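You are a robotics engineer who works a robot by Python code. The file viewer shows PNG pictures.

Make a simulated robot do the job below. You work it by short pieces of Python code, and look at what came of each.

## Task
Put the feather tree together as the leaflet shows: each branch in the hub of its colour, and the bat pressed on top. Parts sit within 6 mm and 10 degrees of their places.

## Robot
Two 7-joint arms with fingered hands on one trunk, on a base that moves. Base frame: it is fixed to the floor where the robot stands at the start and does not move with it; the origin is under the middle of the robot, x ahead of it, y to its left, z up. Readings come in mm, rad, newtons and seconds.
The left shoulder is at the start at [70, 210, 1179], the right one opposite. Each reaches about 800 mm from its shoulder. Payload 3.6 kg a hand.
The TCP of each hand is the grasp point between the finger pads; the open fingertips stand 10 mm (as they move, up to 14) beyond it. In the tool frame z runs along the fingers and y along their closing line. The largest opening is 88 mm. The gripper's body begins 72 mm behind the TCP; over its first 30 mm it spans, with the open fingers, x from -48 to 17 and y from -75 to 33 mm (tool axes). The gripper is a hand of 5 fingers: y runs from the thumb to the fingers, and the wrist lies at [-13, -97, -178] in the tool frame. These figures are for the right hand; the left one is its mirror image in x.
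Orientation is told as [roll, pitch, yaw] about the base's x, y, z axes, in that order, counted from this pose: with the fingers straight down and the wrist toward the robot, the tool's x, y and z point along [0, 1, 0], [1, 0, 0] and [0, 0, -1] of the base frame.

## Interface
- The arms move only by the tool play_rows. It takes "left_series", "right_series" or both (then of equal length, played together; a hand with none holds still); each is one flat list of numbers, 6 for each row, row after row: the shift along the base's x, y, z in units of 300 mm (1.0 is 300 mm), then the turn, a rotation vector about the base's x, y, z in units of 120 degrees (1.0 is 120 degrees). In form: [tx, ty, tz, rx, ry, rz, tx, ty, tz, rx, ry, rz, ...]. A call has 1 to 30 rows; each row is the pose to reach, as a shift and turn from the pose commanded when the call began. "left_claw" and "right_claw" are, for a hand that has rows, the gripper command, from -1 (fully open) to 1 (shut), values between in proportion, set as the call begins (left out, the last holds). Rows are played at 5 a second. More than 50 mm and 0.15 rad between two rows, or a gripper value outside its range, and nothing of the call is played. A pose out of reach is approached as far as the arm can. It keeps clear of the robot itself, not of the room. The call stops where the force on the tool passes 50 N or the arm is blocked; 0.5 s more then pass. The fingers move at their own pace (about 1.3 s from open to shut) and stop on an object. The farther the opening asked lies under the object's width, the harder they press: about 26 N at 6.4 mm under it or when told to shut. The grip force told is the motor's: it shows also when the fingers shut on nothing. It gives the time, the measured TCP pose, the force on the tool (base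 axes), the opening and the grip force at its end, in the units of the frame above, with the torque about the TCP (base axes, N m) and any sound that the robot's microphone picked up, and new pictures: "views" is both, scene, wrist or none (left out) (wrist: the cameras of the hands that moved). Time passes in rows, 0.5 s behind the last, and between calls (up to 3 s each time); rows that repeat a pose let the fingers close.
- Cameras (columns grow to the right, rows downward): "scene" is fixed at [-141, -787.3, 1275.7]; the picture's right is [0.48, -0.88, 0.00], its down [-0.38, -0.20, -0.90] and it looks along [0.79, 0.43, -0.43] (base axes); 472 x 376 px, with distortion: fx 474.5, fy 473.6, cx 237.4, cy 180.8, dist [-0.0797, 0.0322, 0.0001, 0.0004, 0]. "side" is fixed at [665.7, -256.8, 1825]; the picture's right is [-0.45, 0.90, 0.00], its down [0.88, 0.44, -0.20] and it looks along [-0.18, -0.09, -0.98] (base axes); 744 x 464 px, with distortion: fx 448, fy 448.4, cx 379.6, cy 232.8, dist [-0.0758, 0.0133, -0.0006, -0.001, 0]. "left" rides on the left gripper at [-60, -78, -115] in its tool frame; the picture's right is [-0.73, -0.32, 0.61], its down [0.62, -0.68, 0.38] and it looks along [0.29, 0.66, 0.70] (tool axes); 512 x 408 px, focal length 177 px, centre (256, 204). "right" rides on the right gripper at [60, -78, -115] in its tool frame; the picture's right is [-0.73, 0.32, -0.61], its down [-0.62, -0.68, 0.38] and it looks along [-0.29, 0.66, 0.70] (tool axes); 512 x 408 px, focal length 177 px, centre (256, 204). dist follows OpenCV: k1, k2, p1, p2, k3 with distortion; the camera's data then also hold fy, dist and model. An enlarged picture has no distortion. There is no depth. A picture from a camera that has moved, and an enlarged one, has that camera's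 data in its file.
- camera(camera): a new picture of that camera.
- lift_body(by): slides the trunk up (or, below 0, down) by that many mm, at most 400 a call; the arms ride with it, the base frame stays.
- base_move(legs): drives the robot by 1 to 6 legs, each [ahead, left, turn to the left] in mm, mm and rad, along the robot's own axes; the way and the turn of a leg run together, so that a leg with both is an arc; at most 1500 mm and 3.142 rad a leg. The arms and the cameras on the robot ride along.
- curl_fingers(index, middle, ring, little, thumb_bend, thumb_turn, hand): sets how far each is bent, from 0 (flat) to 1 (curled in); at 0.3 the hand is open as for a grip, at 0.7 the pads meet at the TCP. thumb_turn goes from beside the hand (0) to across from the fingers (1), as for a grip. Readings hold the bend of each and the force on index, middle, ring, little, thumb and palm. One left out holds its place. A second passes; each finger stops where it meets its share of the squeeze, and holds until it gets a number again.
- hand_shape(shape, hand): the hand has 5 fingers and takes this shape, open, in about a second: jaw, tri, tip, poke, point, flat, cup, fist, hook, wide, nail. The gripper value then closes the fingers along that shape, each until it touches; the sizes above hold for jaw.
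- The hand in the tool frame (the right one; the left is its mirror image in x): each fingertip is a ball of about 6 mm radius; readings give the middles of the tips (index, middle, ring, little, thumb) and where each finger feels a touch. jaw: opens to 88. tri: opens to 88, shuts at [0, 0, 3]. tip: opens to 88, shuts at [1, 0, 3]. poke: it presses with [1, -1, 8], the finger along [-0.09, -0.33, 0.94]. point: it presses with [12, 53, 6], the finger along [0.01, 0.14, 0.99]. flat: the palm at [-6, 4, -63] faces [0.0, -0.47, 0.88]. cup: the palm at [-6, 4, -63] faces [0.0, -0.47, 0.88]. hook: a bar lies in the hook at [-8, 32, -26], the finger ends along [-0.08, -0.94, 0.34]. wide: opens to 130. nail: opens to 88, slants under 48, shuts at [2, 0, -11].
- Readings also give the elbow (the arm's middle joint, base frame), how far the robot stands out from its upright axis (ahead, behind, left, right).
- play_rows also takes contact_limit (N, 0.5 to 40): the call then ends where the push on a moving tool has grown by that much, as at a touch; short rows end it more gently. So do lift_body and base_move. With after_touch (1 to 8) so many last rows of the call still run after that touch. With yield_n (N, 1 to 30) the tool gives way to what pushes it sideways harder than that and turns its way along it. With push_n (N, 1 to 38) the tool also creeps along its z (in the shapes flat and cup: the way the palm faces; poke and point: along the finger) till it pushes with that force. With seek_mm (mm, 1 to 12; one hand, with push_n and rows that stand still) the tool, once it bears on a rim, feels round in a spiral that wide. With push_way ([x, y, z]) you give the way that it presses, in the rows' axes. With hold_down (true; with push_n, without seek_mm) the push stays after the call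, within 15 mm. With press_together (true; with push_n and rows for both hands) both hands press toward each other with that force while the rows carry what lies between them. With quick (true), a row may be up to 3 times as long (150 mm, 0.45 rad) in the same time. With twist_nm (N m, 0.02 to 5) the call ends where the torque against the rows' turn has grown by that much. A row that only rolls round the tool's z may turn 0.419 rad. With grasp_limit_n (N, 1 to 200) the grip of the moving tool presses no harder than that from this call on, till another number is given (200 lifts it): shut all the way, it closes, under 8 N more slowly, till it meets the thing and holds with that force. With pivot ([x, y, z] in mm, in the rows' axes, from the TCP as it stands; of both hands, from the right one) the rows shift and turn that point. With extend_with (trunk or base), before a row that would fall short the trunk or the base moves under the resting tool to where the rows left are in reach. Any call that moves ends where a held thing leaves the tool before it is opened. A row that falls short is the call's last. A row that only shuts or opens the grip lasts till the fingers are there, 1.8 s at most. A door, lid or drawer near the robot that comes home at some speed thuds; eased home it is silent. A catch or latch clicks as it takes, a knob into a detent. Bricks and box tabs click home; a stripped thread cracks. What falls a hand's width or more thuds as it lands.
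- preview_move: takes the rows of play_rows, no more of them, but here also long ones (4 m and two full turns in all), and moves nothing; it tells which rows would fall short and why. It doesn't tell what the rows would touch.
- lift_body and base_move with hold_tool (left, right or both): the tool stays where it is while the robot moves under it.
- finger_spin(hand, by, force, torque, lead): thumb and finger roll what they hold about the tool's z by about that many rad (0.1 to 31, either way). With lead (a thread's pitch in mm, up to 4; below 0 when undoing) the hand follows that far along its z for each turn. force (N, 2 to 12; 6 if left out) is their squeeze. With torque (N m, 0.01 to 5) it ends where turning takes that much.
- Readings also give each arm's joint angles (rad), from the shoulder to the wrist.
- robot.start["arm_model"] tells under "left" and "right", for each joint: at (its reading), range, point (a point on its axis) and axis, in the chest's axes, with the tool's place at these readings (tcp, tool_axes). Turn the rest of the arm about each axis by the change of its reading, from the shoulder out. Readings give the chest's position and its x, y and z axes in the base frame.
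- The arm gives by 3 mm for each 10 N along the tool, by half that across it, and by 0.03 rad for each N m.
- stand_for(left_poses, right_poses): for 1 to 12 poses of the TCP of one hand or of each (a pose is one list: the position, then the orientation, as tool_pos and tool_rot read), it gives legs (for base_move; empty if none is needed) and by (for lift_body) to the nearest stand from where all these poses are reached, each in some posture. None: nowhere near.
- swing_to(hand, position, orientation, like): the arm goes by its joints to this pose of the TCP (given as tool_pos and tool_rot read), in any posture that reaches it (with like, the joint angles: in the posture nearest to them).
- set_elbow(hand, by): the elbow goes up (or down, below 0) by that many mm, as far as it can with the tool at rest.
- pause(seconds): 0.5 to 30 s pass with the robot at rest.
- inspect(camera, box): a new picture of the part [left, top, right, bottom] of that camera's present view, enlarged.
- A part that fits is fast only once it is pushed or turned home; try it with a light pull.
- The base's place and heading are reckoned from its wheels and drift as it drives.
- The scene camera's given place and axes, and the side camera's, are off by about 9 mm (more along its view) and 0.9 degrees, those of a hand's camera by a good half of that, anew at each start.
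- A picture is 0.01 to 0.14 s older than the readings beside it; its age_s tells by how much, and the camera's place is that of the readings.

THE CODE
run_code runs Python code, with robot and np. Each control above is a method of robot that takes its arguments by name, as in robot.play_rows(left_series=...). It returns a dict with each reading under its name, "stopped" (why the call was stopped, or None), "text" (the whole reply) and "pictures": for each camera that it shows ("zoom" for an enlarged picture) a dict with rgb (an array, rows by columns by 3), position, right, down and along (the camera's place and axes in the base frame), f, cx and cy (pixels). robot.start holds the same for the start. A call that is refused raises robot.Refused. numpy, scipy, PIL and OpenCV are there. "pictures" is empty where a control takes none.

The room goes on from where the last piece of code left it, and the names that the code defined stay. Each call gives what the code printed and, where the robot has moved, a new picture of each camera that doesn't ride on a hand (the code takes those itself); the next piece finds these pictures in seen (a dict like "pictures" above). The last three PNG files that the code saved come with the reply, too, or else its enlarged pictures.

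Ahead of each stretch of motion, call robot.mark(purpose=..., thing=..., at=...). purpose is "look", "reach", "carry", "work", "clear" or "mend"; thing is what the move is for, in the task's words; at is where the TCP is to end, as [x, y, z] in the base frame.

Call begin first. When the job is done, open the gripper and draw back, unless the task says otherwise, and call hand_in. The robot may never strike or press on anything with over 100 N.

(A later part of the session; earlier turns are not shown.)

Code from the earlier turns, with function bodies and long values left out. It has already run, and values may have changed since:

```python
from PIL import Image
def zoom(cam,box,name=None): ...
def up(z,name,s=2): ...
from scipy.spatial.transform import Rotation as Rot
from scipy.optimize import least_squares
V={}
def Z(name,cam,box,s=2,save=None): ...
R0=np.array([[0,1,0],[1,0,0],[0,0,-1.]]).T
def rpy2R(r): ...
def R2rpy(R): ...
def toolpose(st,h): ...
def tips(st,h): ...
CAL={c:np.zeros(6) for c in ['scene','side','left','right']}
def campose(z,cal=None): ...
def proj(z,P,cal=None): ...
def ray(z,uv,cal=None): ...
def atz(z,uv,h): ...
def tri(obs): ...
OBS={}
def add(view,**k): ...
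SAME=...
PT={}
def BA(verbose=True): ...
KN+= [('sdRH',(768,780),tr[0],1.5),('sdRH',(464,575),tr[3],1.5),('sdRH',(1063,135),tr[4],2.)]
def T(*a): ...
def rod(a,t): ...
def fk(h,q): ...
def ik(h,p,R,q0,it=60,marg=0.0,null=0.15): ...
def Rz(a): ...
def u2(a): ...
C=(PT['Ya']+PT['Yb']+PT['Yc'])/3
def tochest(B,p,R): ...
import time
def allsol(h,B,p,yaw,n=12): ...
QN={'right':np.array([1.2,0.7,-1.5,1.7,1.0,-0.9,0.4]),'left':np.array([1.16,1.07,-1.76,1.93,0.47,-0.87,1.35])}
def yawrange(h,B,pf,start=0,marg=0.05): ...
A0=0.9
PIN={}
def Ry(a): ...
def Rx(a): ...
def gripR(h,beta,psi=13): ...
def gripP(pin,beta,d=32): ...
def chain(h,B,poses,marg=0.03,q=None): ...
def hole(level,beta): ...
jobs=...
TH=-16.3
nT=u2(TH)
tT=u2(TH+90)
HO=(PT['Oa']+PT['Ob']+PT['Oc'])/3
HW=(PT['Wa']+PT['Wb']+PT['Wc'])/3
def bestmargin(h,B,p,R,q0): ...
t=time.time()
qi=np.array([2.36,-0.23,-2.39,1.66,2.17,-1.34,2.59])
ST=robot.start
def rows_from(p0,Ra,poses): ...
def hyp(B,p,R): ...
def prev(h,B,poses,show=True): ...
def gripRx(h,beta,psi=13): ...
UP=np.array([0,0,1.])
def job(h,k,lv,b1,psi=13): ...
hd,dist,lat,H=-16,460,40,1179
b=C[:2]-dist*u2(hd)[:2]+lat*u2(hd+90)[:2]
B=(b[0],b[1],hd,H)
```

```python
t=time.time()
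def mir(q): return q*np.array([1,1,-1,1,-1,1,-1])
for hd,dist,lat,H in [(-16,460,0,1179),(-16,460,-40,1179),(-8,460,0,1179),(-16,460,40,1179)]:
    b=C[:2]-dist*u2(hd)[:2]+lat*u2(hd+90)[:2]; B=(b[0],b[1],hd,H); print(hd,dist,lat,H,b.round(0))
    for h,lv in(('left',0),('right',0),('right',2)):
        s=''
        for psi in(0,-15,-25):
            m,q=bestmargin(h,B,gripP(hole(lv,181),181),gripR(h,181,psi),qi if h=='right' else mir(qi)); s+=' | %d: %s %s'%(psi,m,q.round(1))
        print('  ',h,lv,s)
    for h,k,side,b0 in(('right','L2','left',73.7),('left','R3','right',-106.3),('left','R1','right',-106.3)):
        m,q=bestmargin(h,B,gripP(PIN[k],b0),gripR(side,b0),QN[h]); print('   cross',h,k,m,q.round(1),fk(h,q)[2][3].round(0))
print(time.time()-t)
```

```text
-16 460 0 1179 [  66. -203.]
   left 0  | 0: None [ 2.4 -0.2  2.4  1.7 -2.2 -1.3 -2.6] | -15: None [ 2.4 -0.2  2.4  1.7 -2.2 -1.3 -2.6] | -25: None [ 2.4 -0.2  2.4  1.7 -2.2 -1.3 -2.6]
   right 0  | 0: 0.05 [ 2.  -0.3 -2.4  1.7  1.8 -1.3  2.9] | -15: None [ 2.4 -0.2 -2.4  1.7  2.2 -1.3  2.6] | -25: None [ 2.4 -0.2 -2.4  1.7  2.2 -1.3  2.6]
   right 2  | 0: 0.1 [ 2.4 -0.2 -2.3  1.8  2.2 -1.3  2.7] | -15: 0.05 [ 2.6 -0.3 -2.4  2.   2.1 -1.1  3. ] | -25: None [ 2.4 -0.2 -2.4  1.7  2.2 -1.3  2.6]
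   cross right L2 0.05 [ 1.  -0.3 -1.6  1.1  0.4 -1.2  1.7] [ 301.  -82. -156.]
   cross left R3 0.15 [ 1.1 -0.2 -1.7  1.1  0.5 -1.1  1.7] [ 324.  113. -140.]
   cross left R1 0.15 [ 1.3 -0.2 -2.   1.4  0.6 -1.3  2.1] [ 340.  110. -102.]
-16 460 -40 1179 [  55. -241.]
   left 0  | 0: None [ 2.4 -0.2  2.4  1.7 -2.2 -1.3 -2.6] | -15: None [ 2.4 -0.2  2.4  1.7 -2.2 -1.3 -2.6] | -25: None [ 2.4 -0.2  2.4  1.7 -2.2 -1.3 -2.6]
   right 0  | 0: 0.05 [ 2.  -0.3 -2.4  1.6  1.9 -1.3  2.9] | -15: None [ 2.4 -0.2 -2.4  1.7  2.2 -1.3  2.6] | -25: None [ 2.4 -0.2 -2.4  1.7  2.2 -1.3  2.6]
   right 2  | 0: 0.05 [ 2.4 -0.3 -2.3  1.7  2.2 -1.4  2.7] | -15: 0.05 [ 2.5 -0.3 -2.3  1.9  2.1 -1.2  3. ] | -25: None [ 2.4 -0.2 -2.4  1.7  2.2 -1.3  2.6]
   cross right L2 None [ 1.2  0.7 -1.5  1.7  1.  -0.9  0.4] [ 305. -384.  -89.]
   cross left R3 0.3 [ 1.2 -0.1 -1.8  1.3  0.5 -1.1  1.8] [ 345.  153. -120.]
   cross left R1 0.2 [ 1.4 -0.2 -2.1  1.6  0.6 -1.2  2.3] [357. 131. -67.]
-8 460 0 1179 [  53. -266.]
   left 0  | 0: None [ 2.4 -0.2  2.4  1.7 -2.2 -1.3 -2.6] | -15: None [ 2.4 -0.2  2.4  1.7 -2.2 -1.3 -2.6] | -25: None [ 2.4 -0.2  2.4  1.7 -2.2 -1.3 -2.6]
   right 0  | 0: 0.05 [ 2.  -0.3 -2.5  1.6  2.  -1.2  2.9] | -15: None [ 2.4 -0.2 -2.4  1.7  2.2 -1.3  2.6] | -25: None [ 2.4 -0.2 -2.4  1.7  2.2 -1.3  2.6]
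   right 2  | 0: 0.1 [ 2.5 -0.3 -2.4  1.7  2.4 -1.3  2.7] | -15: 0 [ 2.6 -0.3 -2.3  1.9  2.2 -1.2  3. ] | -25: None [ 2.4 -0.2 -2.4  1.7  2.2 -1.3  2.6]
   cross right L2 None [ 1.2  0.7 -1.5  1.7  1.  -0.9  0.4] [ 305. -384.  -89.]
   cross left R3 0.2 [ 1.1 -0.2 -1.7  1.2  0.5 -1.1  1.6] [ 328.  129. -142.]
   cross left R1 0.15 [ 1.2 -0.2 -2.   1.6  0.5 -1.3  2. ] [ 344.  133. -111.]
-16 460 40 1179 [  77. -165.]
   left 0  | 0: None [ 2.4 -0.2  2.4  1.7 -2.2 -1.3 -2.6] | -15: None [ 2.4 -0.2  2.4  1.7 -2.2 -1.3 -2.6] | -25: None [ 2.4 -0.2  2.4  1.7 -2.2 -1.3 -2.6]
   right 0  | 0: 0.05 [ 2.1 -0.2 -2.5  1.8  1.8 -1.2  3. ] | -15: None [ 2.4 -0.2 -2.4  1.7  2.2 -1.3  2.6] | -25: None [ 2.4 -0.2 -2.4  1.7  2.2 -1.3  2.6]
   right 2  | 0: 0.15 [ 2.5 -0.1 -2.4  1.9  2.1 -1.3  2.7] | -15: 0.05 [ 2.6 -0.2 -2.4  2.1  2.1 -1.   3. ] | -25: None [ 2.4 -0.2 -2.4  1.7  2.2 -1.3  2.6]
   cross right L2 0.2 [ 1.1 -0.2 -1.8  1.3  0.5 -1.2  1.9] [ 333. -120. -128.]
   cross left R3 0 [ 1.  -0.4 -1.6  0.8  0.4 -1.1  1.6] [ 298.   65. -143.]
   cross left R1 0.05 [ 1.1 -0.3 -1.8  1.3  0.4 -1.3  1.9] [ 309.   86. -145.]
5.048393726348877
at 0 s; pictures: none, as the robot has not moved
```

```python
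My=np.diag([1,-1,1.]); Mx=np.diag([-1,1,1.])
def prevm(B,poses):
    ps=[]
    for p,R in poses:
        p,R=hyp(B,p,R); ps.append((My@p,My@R@Mx))
    p0,Ra=toolpose(ST,'left'); return robot.preview_move(left_series=rows_from(p0,Ra,ps))
def hubjob(Hc,lv,lean=0):
    Ra=Rz(-16.3)@Ry(-lean)@R0; Rb=Rz(0.9)@Ry(-lean)@R0; P0=Hc-9*UP; P1=C+(70.8*lv-9)*UP
    m=P0.copy(); m[2]=P1[2]+40
    return [(P0+80*UP,Ra),(P0,Ra),(m,Ra),(P1+40*UP,Rb),(P1,Rb)]
BAT=np.array([682.9,-661.5,797.])
for hd,dist,lat,H in [(-16,450,-40,1179),(-16,470,-40,1179)]:
    b=C[:2]-dist*u2(hd)[:2]+lat*u2(hd+90)[:2]; B=(b[0],b[1],hd,H); print(np.round(B))
    for a in [('left','R3',0,181),('left','L2',0,-59),('left','L4',0,61),('left','L1',1,121),('left','R1',2,181),('left','L3',2,61)]:
        r=prev(a[0],B,job(*a)); print(a,r['text'].split('\n')[0][:170])
    for a in [('right','R5',1,1),('right','R2',1,-119),('right','R4',2,-59)]:
        r=prevm(B,job(*a)); print(a,r['text'].split('\n')[0][:170])
    for n,Hc,lv in(('O',HO,1),('W',HW,2),('bat',BAT,2.5)):
        r=prevm(B,hubjob(Hc,lv)); print(n,r['text'].split('\n')[0][:170])
```

```text
[  65. -244.  -16. 1179.]
('left', 'R3', 0, 181) every row is in reach
('left', 'L2', 0, -59) every row is in reach
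('left', 'L4', 0, 61) every row is in reach
('left', 'L1', 1, 121) every row is in reach
('left', 'R1', 2, 181) every row is in reach
('left', 'L3', 2, 61) every row is in reach
('right', 'R5', 1, 1) every row is in reach
('right', 'R2', 1, -119) every row is in reach
('right', 'R4', 2, -59) every row is in reach
O every row is in reach
W every row is in reach
bat every row is in reach
[  45. -239.  -16. 1179.]
('left', 'R3', 0, 181) every row is in reach
('left', 'L2', 0, -59) every row is in reach
('left', 'L4', 0, 61) every row is in reach
('left', 'L1', 1, 121) every row is in reach
('left', 'R1', 2, 181) every row is in reach
('left', 'L3', 2, 61) every row is in reach
('right', 'R5', 1, 1) every row is in reach
('right', 'R2', 1, -119) every row is in reach
('right', 'R4', 2, -59) every row is in reach
O every row is in reach
W every row is in reach
bat left hand would fall short: row 2 (row 2: the arm is stretched; short by 8.0 mm and 0.0 rad; another posture of the arm reaches the last pose; with extend_with the robot
at 0 s; pictures: scene, side
```

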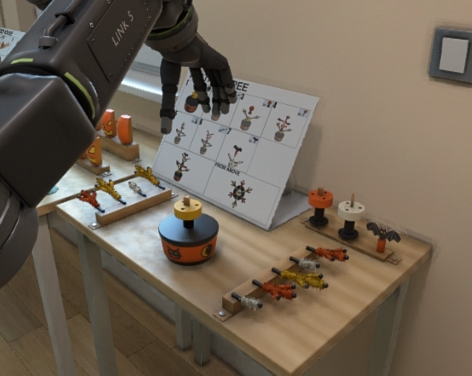

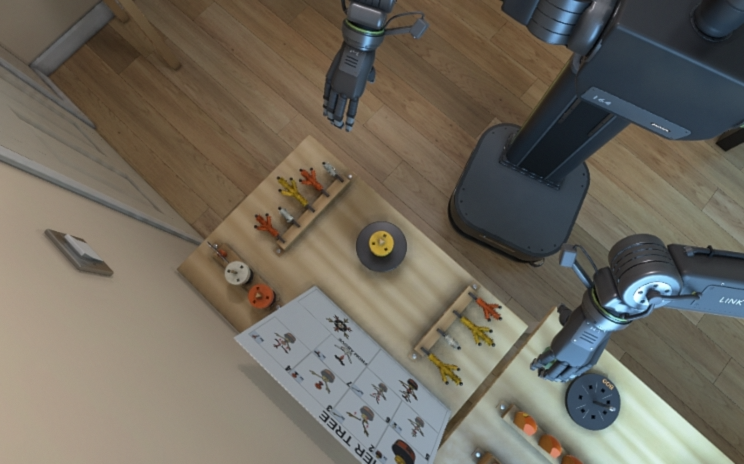

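```python
robot.mark(purpose='reach',thing='yellow branch (stand in front of the tree)',at=[607,-414,1119])
r=robot.base_move(legs=[[96,-235,-0.281]]); ST=r; print(r['text'])
```

```text
clock: 2.7
left_tool_pos: [607.0, -411.0, 1119.2]
left_tool_rot: [0.001, 0.001, -0.271]
left_force: [1.2, 0.5, 0.1]
left_ft_torque: [0.0, 0.01, 0.02]
left_grip_width: 87.3
left_grasp_force: 0.0
left_shape: jaw
left_bend: [0.3, 0.3, 0.3, 0.3, 0.3, 0.97]
left_finger forces: [0.0, 0.0, 0.0, 0.1, 0.0, 0.1]
left_fingertips: [[-5.7, 48.0, 2.3], [8.4, 50.5, 2.9], [22.8, 50.1, -0.6], [35.2, 47.6, -15.9], [-0.2, -50.2, 0.7]]
left_joint angles: [1.92, 0.29, -1.646, 1.56, 1.285, -1.412, 1.304]
left_elbow: [476.8, -81.6, 1279.9]
right_tool_pos: [270.1, -774.8, 1101.8]
right_tool_rot: [0.002, 0.003, -0.271]
right_force: [-0.5, 0.4, -0.3]
right_ft_torque: [0.03, -0.04, 0.01]
right_grip_width: 87.6
right_grasp_force: 0.0
right_shape: jaw
right_bend: [0.3, 0.3, 0.3, 0.3, 0.3, 0.97]
right_finger forces: [0.0, 0.1, 0.1, 0.0, 0.0, 0.0]
right_fingertips: [[4.7, 49.0, 2.4], [-9.0, 50.3, 2.9], [-23.0, 49.1, 0.3], [-36.1, 47.5, -15.7], [-0.1, -50.0, 0.2]]
right_joint angles: [-1.152, 1.18, 1.649, 2.197, 1.564, -1.414, 0.239]
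right_elbow: [-86.3, -730.2, 1145.0]
trunk travel left (down, up): [-715.0, 225.0]
robot x, y, heading: [65.7, -248.1, -0.269]
stands out: [632.0, 267.0, 330.0, 564.0]
chest position: [64.9, -249.2, 1178.5]
chest axes: [[0.9635, -0.2676, -0.0018], [0.2676, 0.9635, 0.001], [0.0015, -0.0015, 1.0]]
at 3 s; pictures: scene, side
```

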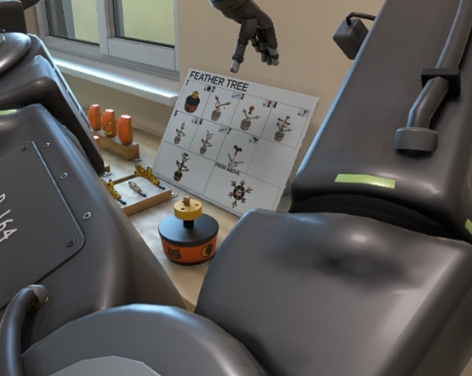

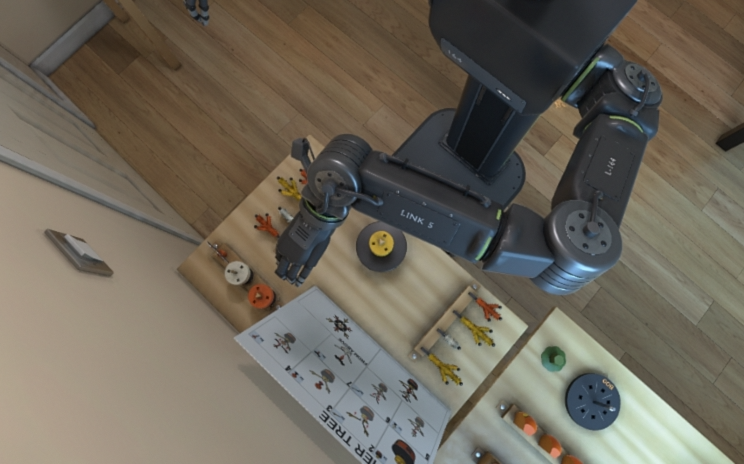

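```python
from PIL import ImageDraw
def full(cam):
    z=robot.camera(camera=cam)['pictures'][cam]; z['s']=1; z['cam']=cam; return z
def projraw(z,P):
    p,R=campose(z); q=(np.atleast_2d(P)-p)@R; x=q[:,:2]/q[:,2:]
    if 'dist' in z:
        k=z['dist']; r2=(x**2).sum(1)[:,None]; x=x*(1+k[0]*r2+k[1]*r2**2)
    return x*z['f']+[z['cx'],z['cy']]
def ZA(name,cam,pts,pad=10,s=2,save=None,minw=0):
    z=full(cam); uv=projraw(z,np.array(pts)); H_,W_=z['rgb'].shape[:2]
    lo=uv.min(0)-pad; hi=uv.max(0)+pad; c=(lo+hi)/2; hw=np.maximum((hi-lo)/2,[minw/2,minw/2*H_/W_])
    box=[int(max(0,c[0]-hw[0])),int(max(0,c[1]-hw[1])),int(min(W_,c[0]+hw[0])),int(min(H_,c[1]+hw[1]))]
    z=Z(name,cam,box,s,save); z['ep']=1; return z
def show(name,save,pts={},lines=[],gain=1,crop=None):
    z=V[name]; s=z['s']; a=z['rgb'].astype(float)
    if gain!=1: a=255*(a/255)**(1/gain)
    im=Image.fromarray(a.astype(np.uint8)); im=im.resize((im.width*s,im.height*s),Image.LANCZOS); d=ImageDraw.Draw(im)
    for n,P in pts.items():
        u,v=proj(z,P); d.line([u-5,v,u+5,v],fill=(0,255,0)); d.line([u,v-5,u,v+5],fill=(0,255,0)); d.text((u+8,v+6),n,fill=(0,255,255))
    for L in lines:
        uv=proj(z,np.array(L)); d.line([tuple(x) for x in uv],fill=(0,255,0),width=1)
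    if crop: im=im.crop(crop)
    im.save(save)
l=full('left'); rr=full('right'); V['l1']=l; V['r1']=rr; l['s']=2; rr['s']=2
show('l1','a.png',PT); show('r1','b.png',PT)
```

```text
at 3 s; pictures: a.png, b.png
```

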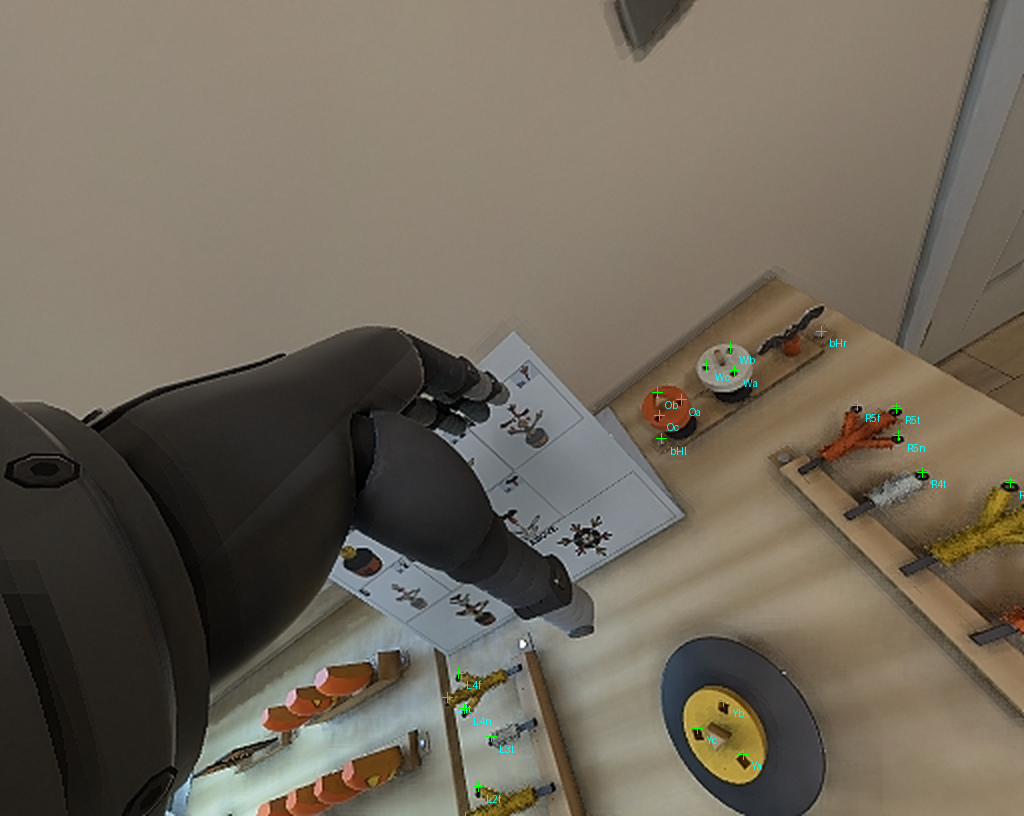

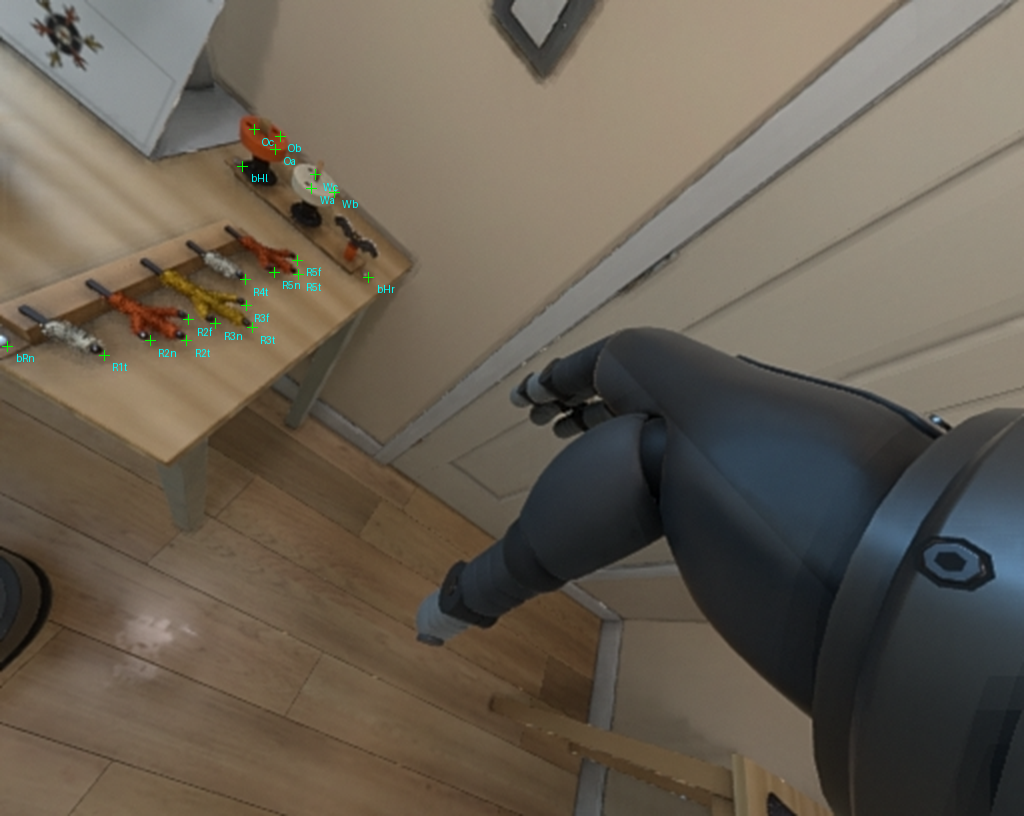

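```python
def PP(*n): return [PT[k] for k in n]
ZA('l1P','left',PP('Ya','Yb','Yc'),30,2,'a.png')
ZA('l1H','left',PP('Oa','Ob','Oc','Wa','Wb','bHr','R5t','R4t','R5n'),8,2,'b.png')
ZA('l1L','left',PP('L4t','L4f','L3t','L2f'),12,2,'c.png')
```

```text
at 3 s; pictures: a.png, b.png, c.png
```

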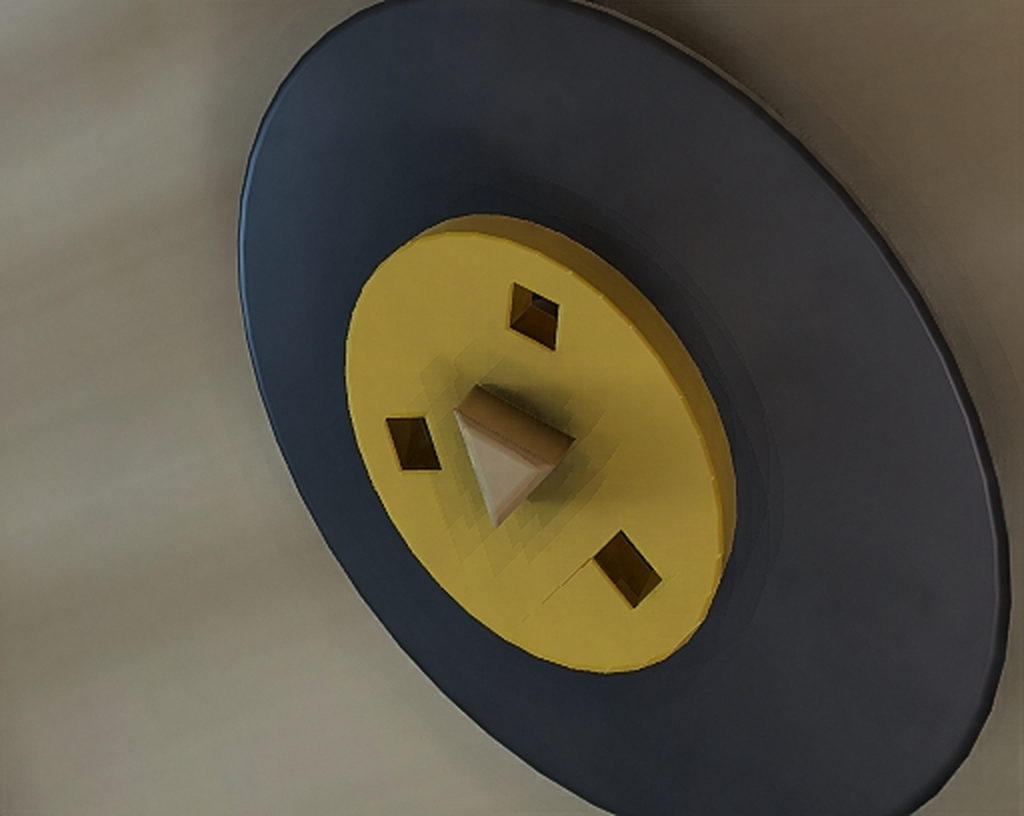

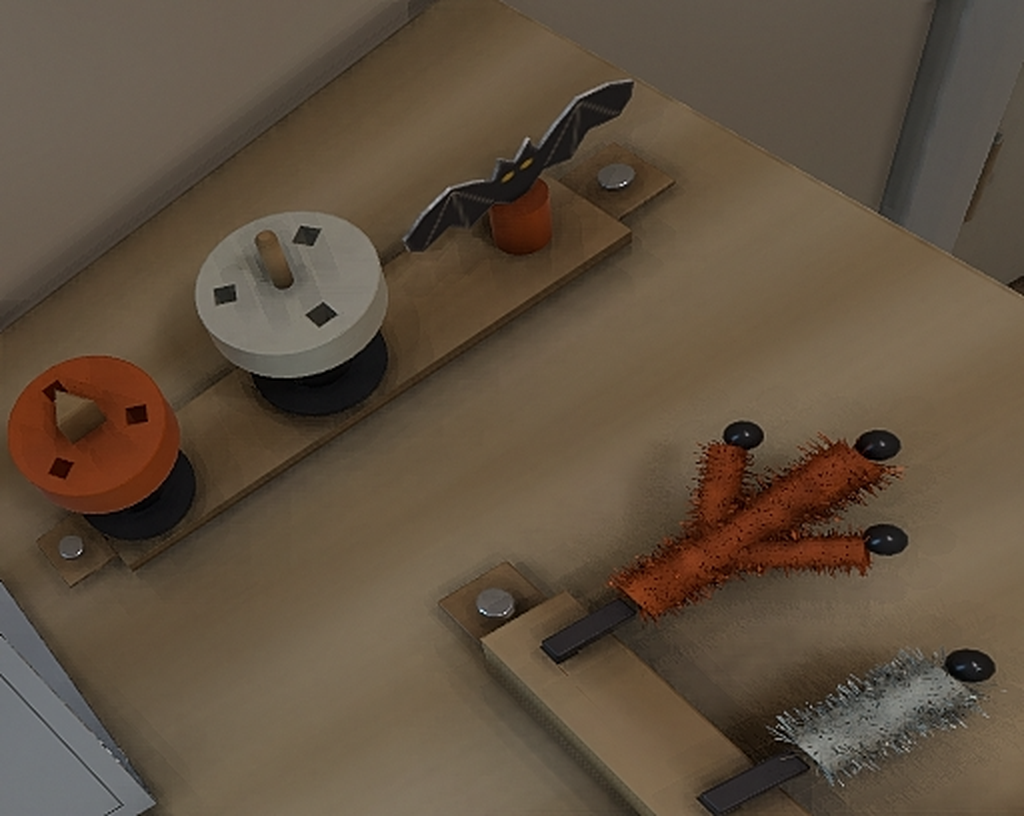

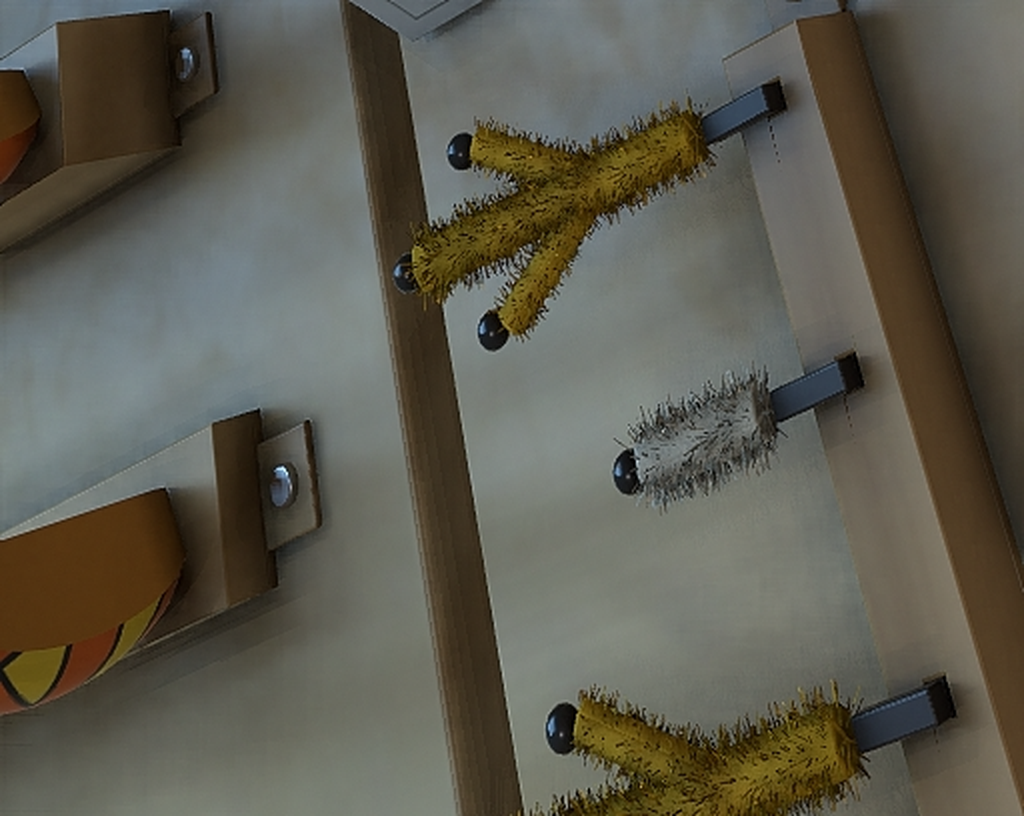

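```python
ZA('r1R','right',PP('R1t','R3t','R5t','Wc','Oc','Ob','bHr'),10,2,'a.png')
tl1=tips(ST,'left'); tr1=tips(ST,'right')
ZA('sc1LH','scene',tl1,14,2,'b.png')
ZA('sd1LH','side',tl1,14,1,'c.png',minw=80)
```

```text
at 3 s; pictures: a.png, b.png, c.png
```

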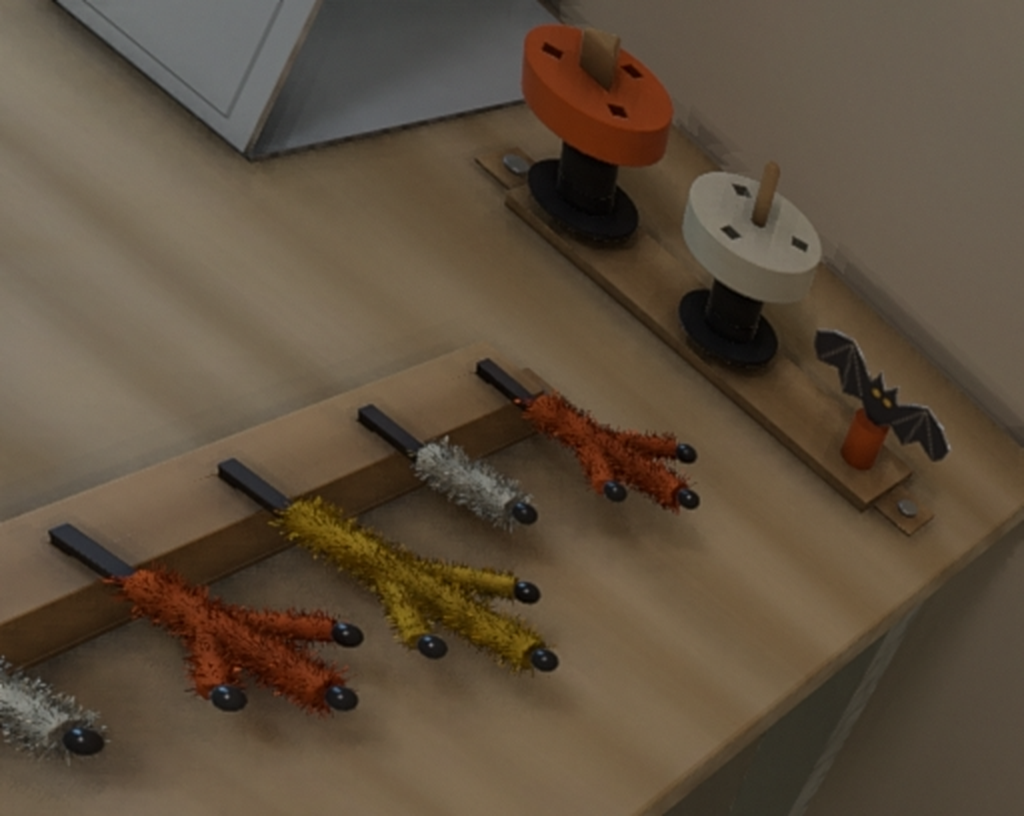

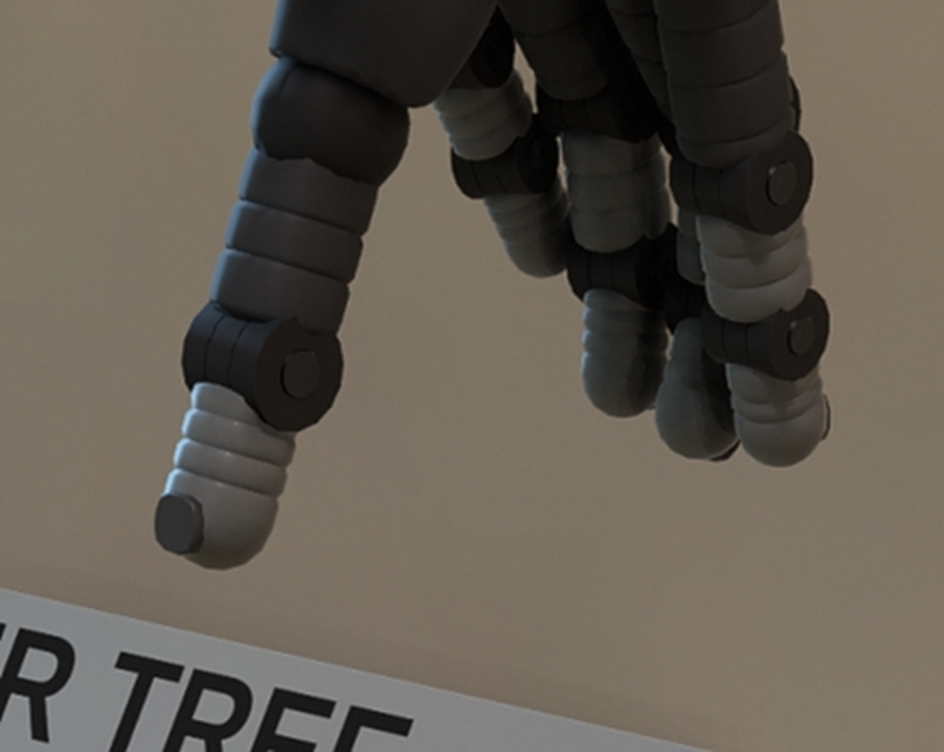

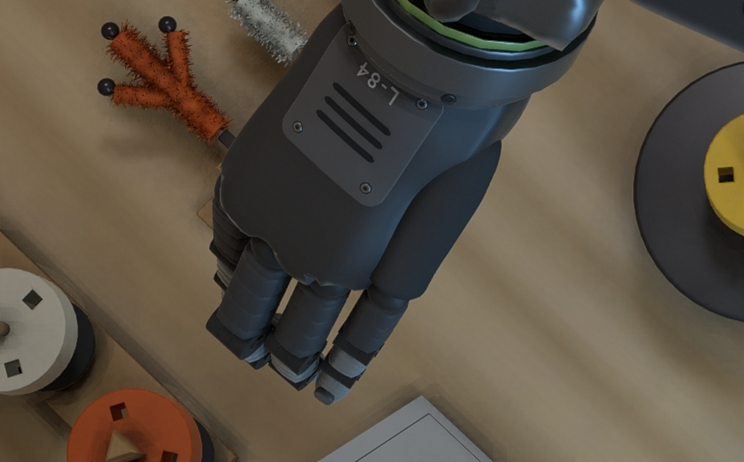

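```python
add('l1P',Ya=(628,569),Yb=(534.5,316),Yc=(413.5,443.5))
add('l1H',Oa=(137,414),Oc=(61,468),Wa=(321,314),Wb=(307,236),Wc=(225,294.5),bHr=(616,177),bHl=(71,546),R5t=(878,445),R5f=(743,435),R5n=(885,540),R4t=(969,665))
add('l1L',L4f=(461,152),L4n=(493,330),L4t=(407,273),L3t=(628,471),L2f=(563,728))
add('r1R',R1t=(83,739),R2n=(228,698),R2t=(340,698),R2f=(347,634),R3n=(431,646),R3t=(543,658),R3f=(526,591),R4t=(524,512),R5n=(615,490),R5t=(687,497),R5f=(686,452),Oa=(618,110),Oc=(552,51),Ob=(631,71),Wa=(730,232),Wb=(799,243),Wc=(741,190),bHr=(907,508))
KN=[k+(0,) for k in KN]
for uv,P in zip([(778,423),(698,417),(623,374),(540,236),(220,513)],tl1): KN.append(('sc1LH',uv,P,1.2,1))
KN.append(('sd1LH',(329,389),tl1[3],1.5,1))
for n,z in V.items():
    if z['cam'] in('scene','side') : z['ep']=0
    elif n in('l1','r1'): z['ep']=1
    else: z.setdefault('ep',0)
T0=np.zeros(3); C0=C.copy(); NU={}
def key(z): return (z['cam'],)+tuple(np.round(z['position'],1))
def ap0(P,T):
    return (P-C0)@Rz(T[2]).T+C0+[T[0],T[1],0]
def campose(z,cal=None,T=None,nu=None):
    c=(cal or CAL)[z['cam']]; T=T0 if T is None else T; nu=NU if nu is None else nu
    if 'Rm' not in z:
        R=np.stack([z['right'],z['down'],z['along']],1); U,_,Vt=np.linalg.svd(R); z['Rm']=U@Vt
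    R=z['Rm']; c=c+nu.get(key(z),0)
    p,R=z['position']+R@c[:3], R@Rot.from_rotvec(c[3:]).as_matrix()
    if z['cam'] in('scene','side') or z.get('ep',1)==0: p,R=ap0(p,T),Rz(T[2])@R
    return p,R
def BA(verbose=True):
    global T0
    names=[n for n in OBS if len(OBS[n])>1]; cams=list(CAL)
    ks=sorted({key(V[v]) for n in names for v,_ in OBS[n] if V[v]['cam'] in('left','right')})
    x0=np.concatenate([CAL[c] for c in cams]+[T0]+[NU.get(k,np.zeros(6)) for k in ks]+[PT[n] if n in PT else tri(OBS[n]) for n in names]); o=27+6*len(ks)
    def un(x): return {c:x[6*i:6*i+6] for i,c in enumerate(cams)},x[24:27],{k:x[27+6*i:33+6*i] for i,k in enumerate(ks)},{n:x[o+3*i:o+3+3*i] for i,n in enumerate(names)}
    byv={}
    for i,n in enumerate(names):
        for v,uv in OBS[n]:
            z=V[v]; byv.setdefault(v,[]).append((i,(uv[0]/z['s']-z['cx'])/z['f'],(uv[1]/z['s']-z['cy'])/z['f']))
    byv={v:np.array(a) for v,a in byv.items()}
    def f(x,rep=False):
        cal,T,nu,P=un(x); PA=x[o:].reshape(-1,3); r=[]
        for c in cams:
            k=1 if c in('scene','side') else .55
            r+=[cal[c][:3]/(k*np.array([5,5,8])),cal[c][3:]/(k*0.009)]
        r.append(T/[20,20,2])
        for k in ks: r.append(nu[k]/[.5,.5,.5,.0015,.0015,.0015])
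        for v,a in byv.items():
            p,R=campose(V[v],cal,T,nu); q=(PA[a[:,0].astype(int)]-p)@R; ee=q[:,:2]-a[:,1:]*q[:,2:]
            r.append(ee.ravel()/V[v].get('sig',0.25))
            if rep:
                for i,e1 in zip(a[:,0],ee):
                    if np.abs(e1).max()>0.6: print('res',names[int(i)],v,e1.round(2))
        for v,uv,Pp,s,ep in KN:
            z=V[v]; p,R=campose(z,cal,T,nu); q=((ap0(Pp,T) if ep==0 else Pp)-p)@R
            ee=q[:2]-np.array([(uv[0]/z['s']-z['cx'])/z['f'],(uv[1]/z['s']-z['cy'])/z['f']])*q[2]; r.append(ee/s)
            if rep and verbose>1: print('kn',v,ee.round(2))
        for g in SAME:
            zz=np.array([P[n][2] for n in g if n in P]); r.append((zz-zz.mean())/0.3)
        return np.concatenate(r)
    s=least_squares(f,x0,x_scale='jac',max_nfev=12)
    cal,T0,nu,P=un(s.x); CAL.update(cal); PT.update(P); NU.update(nu)
    if verbose:
        f(s.x,True); print('cost',s.cost,len(s.fun),'T0',T0)
        for c in cams: print(c,CAL[c][:3].round(1),np.degrees(CAL[c][3:]).round(2))
        if verbose>1:
            for k in ks: print(k,NU[k][:3],NU[k][3:]*1000)
BA(2)
for n in ['Ya','Yb','Yc','L4t','L2t','R3t','R1t','Oa','bRn']: print(n,PT[n].round(1))
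```

```text
kn scLH [ 0.64 -0.64]
kn scLH [ 0.38 -1.07]
kn scLH [-0.37 -0.25]
kn scLH [ 0.01 -0.08]
kn scLH [ 0.48 -1.47]
kn sdRH [-0.56 -0.43]
kn sdRH [1.67 0.54]
kn sdRH [-0.05 -0.01]
kn sc1LH [-0.18  0.49]
kn sc1LH [ 1.11 -0.43]
kn sc1LH [ 0.01 -0.23]
kn sc1LH [0.58 1.2 ]
kn sc1LH [-0.02  0.07]
kn sd1LH [1.67 0.18]
cost 55.087295788060786 397 T0 [-0.1   3.33  0.22]
scene [-5.2 -6.   1.3] [ 0.54  0.33 -0.43]
side [ 4.  -5.4 14.1] [-0.24 -0.19  0.48]
left [-1.  -2.6  2.6] [-0.2  -0.31 -0.38]
right [ 4.2 -2.9  4.1] [-0.1   0.45 -0.01]
('left', np.float64(490.7), np.float64(-72.3), np.float64(1233.3)) [ 0.4  -0.08 -0.5 ] [-0.34  1.28 -1.56]
('left', np.float64(514.1), np.float64(-448.0), np.float64(1234.0)) [-0.43 -0.    0.54] [ 0.03 -1.78  0.95]
('right', np.float64(211.3), np.float64(-697.9), np.float64(1215.0)) [ 0.23  0.66 -0.12] [-0.07  1.31 -0.97]
('right', np.float64(263.9), np.float64(-396.6), np.float64(1214.2)) [-0.09 -0.76  0.18] [-0.1  -0.59  0.96]
Ya [ 490.7 -327.6  866.9]
Yb [ 516.4 -341.8  866.9]
Yc [ 515.9 -312.4  867. ]
L4t [699.6 -41.7 815. ]
L2t [594.4 -11.5 815.1]
R3t [ 467.9 -615.2  815. ]
R1t [ 386.1 -539.6  803.6]
Oa [ 712.5 -525.7  840.1]
bRn [ 378.1 -476.6  767.8]
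at 3 s; pictures: none, as the robot has not moved
```

```python
def upd():
    global C,A0,TH,nT,tT
    C=(PT['Ya']+PT['Yb']+PT['Yc'])/3
    A0=np.mean([(np.degrees(np.arctan2(*(PT[k]-C)[1::-1]))-a+180)%360-180 for k,a in(('Ya',180),('Yb',-60),('Yc',60))])
    TH=np.degrees(np.arctan2(*(PT['L4t']-PT['L2t']+PT['R4t']-PT['R1t']+PT['R5t']-PT['R2t'])[1::-1])); nT=u2(TH); tT=u2(TH+90)
    for k,c in COL.items():
        d,dz=BALL[c]; PIN[k]=PT[k+'t']-d*u2(TH+(-90 if k[0]=='R' else 90))-dz*UP
COL=dict(R1='w',R2='o',R3='y',R4='w',R5='o',L1='o',L2='y',L3='w',L4='y'); BALL=dict(w=(58.5,12.3),o=(84.8,18.2),y=(109.0,23.8))
upd(); print(C,A0,TH,PIN)
robot.mark(purpose='reach',thing='yellow branch',at=[float(v) for v in gripP(PIN['L4'],TH+90).round(0)])
r=robot.hand_shape(shape='tri',hand='left'); ST=r
print({k:v for k,v in r.items() if k.startswith('left')})
l=full('left'); up(l,'a.png')
```

```text
[ 507.64 -327.24  866.94] 1.0417862015420667 -15.968609632889688 {'R1': array([ 402.16, -483.33,  791.31]), 'R2': array([ 449.8 , -496.84,  791.17]), 'R3': array([ 497.87, -510.36,  791.18]), 'R4': array([ 545.64, -524.35,  791.23]), 'R5': array([ 593.38, -537.83,  791.34]), 'L1': array([ 512.06, -101.17,  791.38]), 'L2': array([ 564.43, -116.28,  791.29]), 'L3': array([ 617.16, -131.17,  791.31]), 'L4': array([ 669.62, -146.51,  791.19])}
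{'left_tool_pos': [607.1, -411.7, 1119.8], 'left_tool_rot': [0.001, 0.001, -0.271], 'left_force': [-0.1, -0.4, 0.0], 'left_ft_torque': [-0.02, -0.01, -0.03], 'left_grip_width': 86.3, 'left_grasp_force': 0.0, 'left_shape': 'tri', 'left_bend': [0.31, 0.3, 0.94, 0.92, 0.3, 0.97], 'left_finger forces': [0.0, 0.0, 0.0, 0.1, 0.0, 0.1], 'left_fingertips': [[-6.3, 48.7, 2.1], [7.0, 50.1, 2.7], [20.9, -5.7, -43.9], [32.0, -8.5, -46.6], [-0.2, -50.2, 0.7]], 'left_joint angles': [1.92, 0.29, -1.646, 1.56, 1.285, -1.412, 1.304], 'left_elbow': [477.7, -82.3, 1282.6]}
at 4 s; pictures: scene, side, a.png
```

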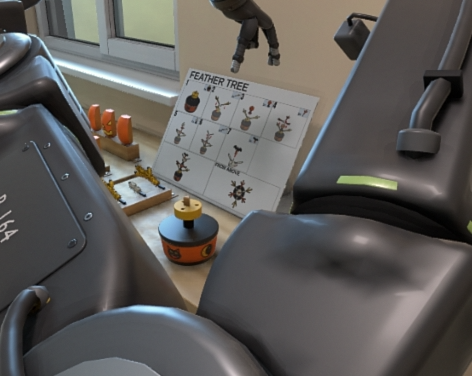

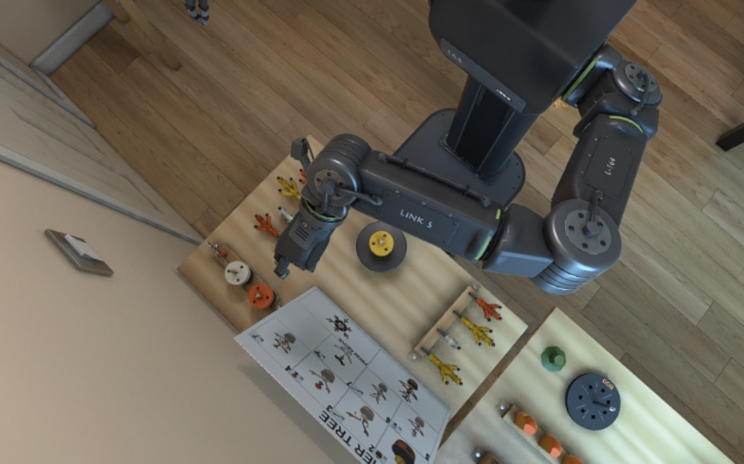

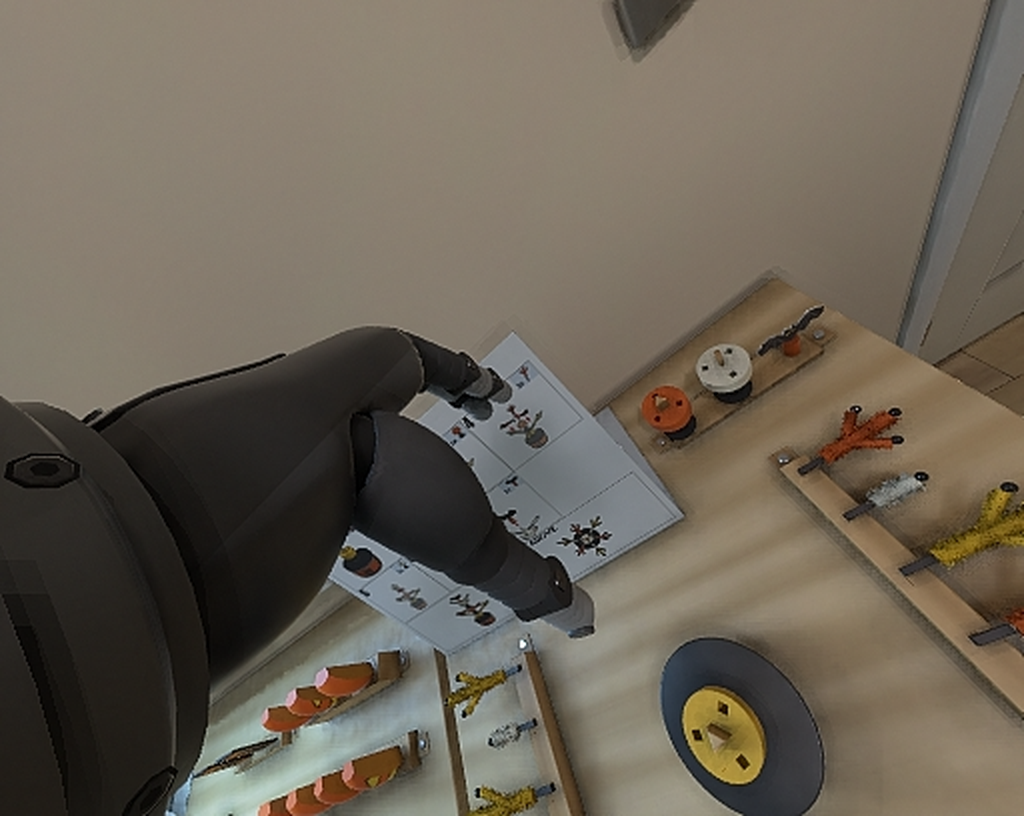

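```python
from scipy.interpolate import PchipInterpolator
def cur(h): return toolpose(ST,h)
def mkpath(h,wps,vmax=42,wmax=0.135,nmin=2,n=None):
    p0,Ra=cur(h); P=[p0]+[np.asarray(w[0],float) for w in wps]; Rs=[Ra]+[w[1] for w in wps]
    RV=[Rot.from_matrix(R@Ra.T).as_rotvec() for R in Rs]
    seg=[max(np.linalg.norm(P[i+1]-P[i])/(wps[i][2] if len(wps[i])>2 else vmax),np.linalg.norm(RV[i+1]-RV[i])/wmax,1e-3) for i in range(len(wps))]
    s=np.r_[0,np.cumsum(seg)]; X=np.hstack([P,RV]); f=PchipInterpolator(s,X) if len(wps)>1 else (lambda t: X[0]+np.outer(t/s[-1],X[1]-X[0]))
    N=n or max(nmin,int(np.ceil(s[-1]+(1.5 if s[-1]>2 else 0))))
    while True:
        w=np.ones(N)
        if N>=4: w[0]=0.55; w[-1]=0.4; w[-2]=0.8
        Y=f(np.cumsum(w)/w.sum()*s[-1]); D=np.diff(np.vstack([X[0],Y]),axis=0)
        if np.linalg.norm(D[:,:3],axis=1).max()<49 and np.linalg.norm(D[:,3:],axis=1).max()<0.147: break
        N+=1
    return np.hstack([(Y[:,:3]-p0)/300,Y[:,3:]/np.radians(120)])
def rep(r,h):
    p,R=toolpose(r,h)
    print(h,'t',r['clock'],'pos',p,'rot',np.degrees(r[h+'_tool_rot']).round(1),'F',r[h+'_force'],'Tq',r[h+'_ft_torque'],'w',r[h+'_grip_width'],'g',r[h+'_grasp_force'],'ff',r[h+'_finger forces'],'q',r[h+'_joint angles'],'STOP' if r['stopped'] else '',r['stopped'] or '')
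    known=('clock','left_','right_','trunk','robot x','stands','chest','at ')
    for ln in r['text'].split('\n'):
        if not ln.startswith(known): print('   >',ln)
def go(h,wps,claw=None,hold=0,vmax=42,nmin=2,check=True,**kw):
    global ST
    Y=mkpath(h,wps,vmax=vmax,nmin=nmin)
    if hold: Y=np.vstack([Y]+[Y[-1]]*hold)
    assert len(Y)<=30,len(Y)
    a={h+'_series':[float(v) for v in Y.ravel()]}
    if check:
        t=robot.preview_move(**a)['text'].split('\n')[0]
        if 'every row' not in t: print('PREVIEW',t); raise RuntimeError('preview')
    if claw is not None: a[h+'_claw']=float(claw)
    r=robot.play_rows(**a,**kw); ST=r; rep(r,h)
    p,R=cur(h); print('   rows',len(Y),'err',(p-wps[-1][0]).round(1),np.degrees(Rot.from_matrix(R@wps[-1][1].T).as_rotvec()).round(1)); return r
def clw(w): return 1-2*w/88
def mark(pu,th,at): robot.mark(purpose=pu,thing=th,at=[float(round(v)) for v in at])
SL=12.8
def fax(pin,beta,d): return pin+d*u2(beta)+(12.3-(58.5-d)*0.228)*UP
def grasp(k,d=32,zt=4):
    b=TH+(-90 if k[0]=='R' else 90); R=gripR('right' if k[0]=='R' else 'left',b,SL); return fax(PIN[k],b,d)-zt*R[:,2],R
gp,gR=grasp('L4',33); print(gp)
mark('reach','yellow branch',gp)
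p0,_=cur('left')
go('left',[(np.array([640,-170,930]),gR),(gp-40*gR[:,2],gR)],claw=clw(32))
print(ST['left_fingertips'])
ZA('h1','left',PP('L4t','L4f','L4n','L3t')+[PIN['L4'],PIN['L3']]+list(tips(ST,'left')[[0,4]]),25,2)
show('h1','a.png',{**{k:PT[k] for k in('L4t','L4f','L4n','L3t','L2t','L2f')},'p4':PIN['L4']+2.5*UP,'p3':PIN['L3']+2.5*UP,'i':tips(ST,'left')[0],'m':tips(ST,'left')[1],'t':tips(ST,'left')[4]},gain=1.3)
```

```text
[ 678.46 -115.63  801.58]
left t 7.3 pos [ 673.1 -121.1  838.7] rot [ 12.9  -0.1 -15.9] F [1.8, -0.6, 0.7] Tq [-0.01, -0.01, 0.02] w 32.5 g 0.0 ff [0.0, 0.0, 0.0, 0.1, 0.1, 0.1] q [1.613, 0.899, -2.154, 1.785, 0.649, -0.923, 1.304]  
   > left joints allow a turn about the tool's z of: [0.524, -1.396]
   rows 12 err [-2.9  3.1 -1.9] [ 0.1 -0.2  0.1]
[[-7.1, 22.3, 3.4], [6.9, 22.2, 2.7], [20.6, -6.0, -47.2], [30.8, -7.4, -52.0], [0.1, -23.4, 2.2]]
at 7 s; pictures: scene, side, a.png
```

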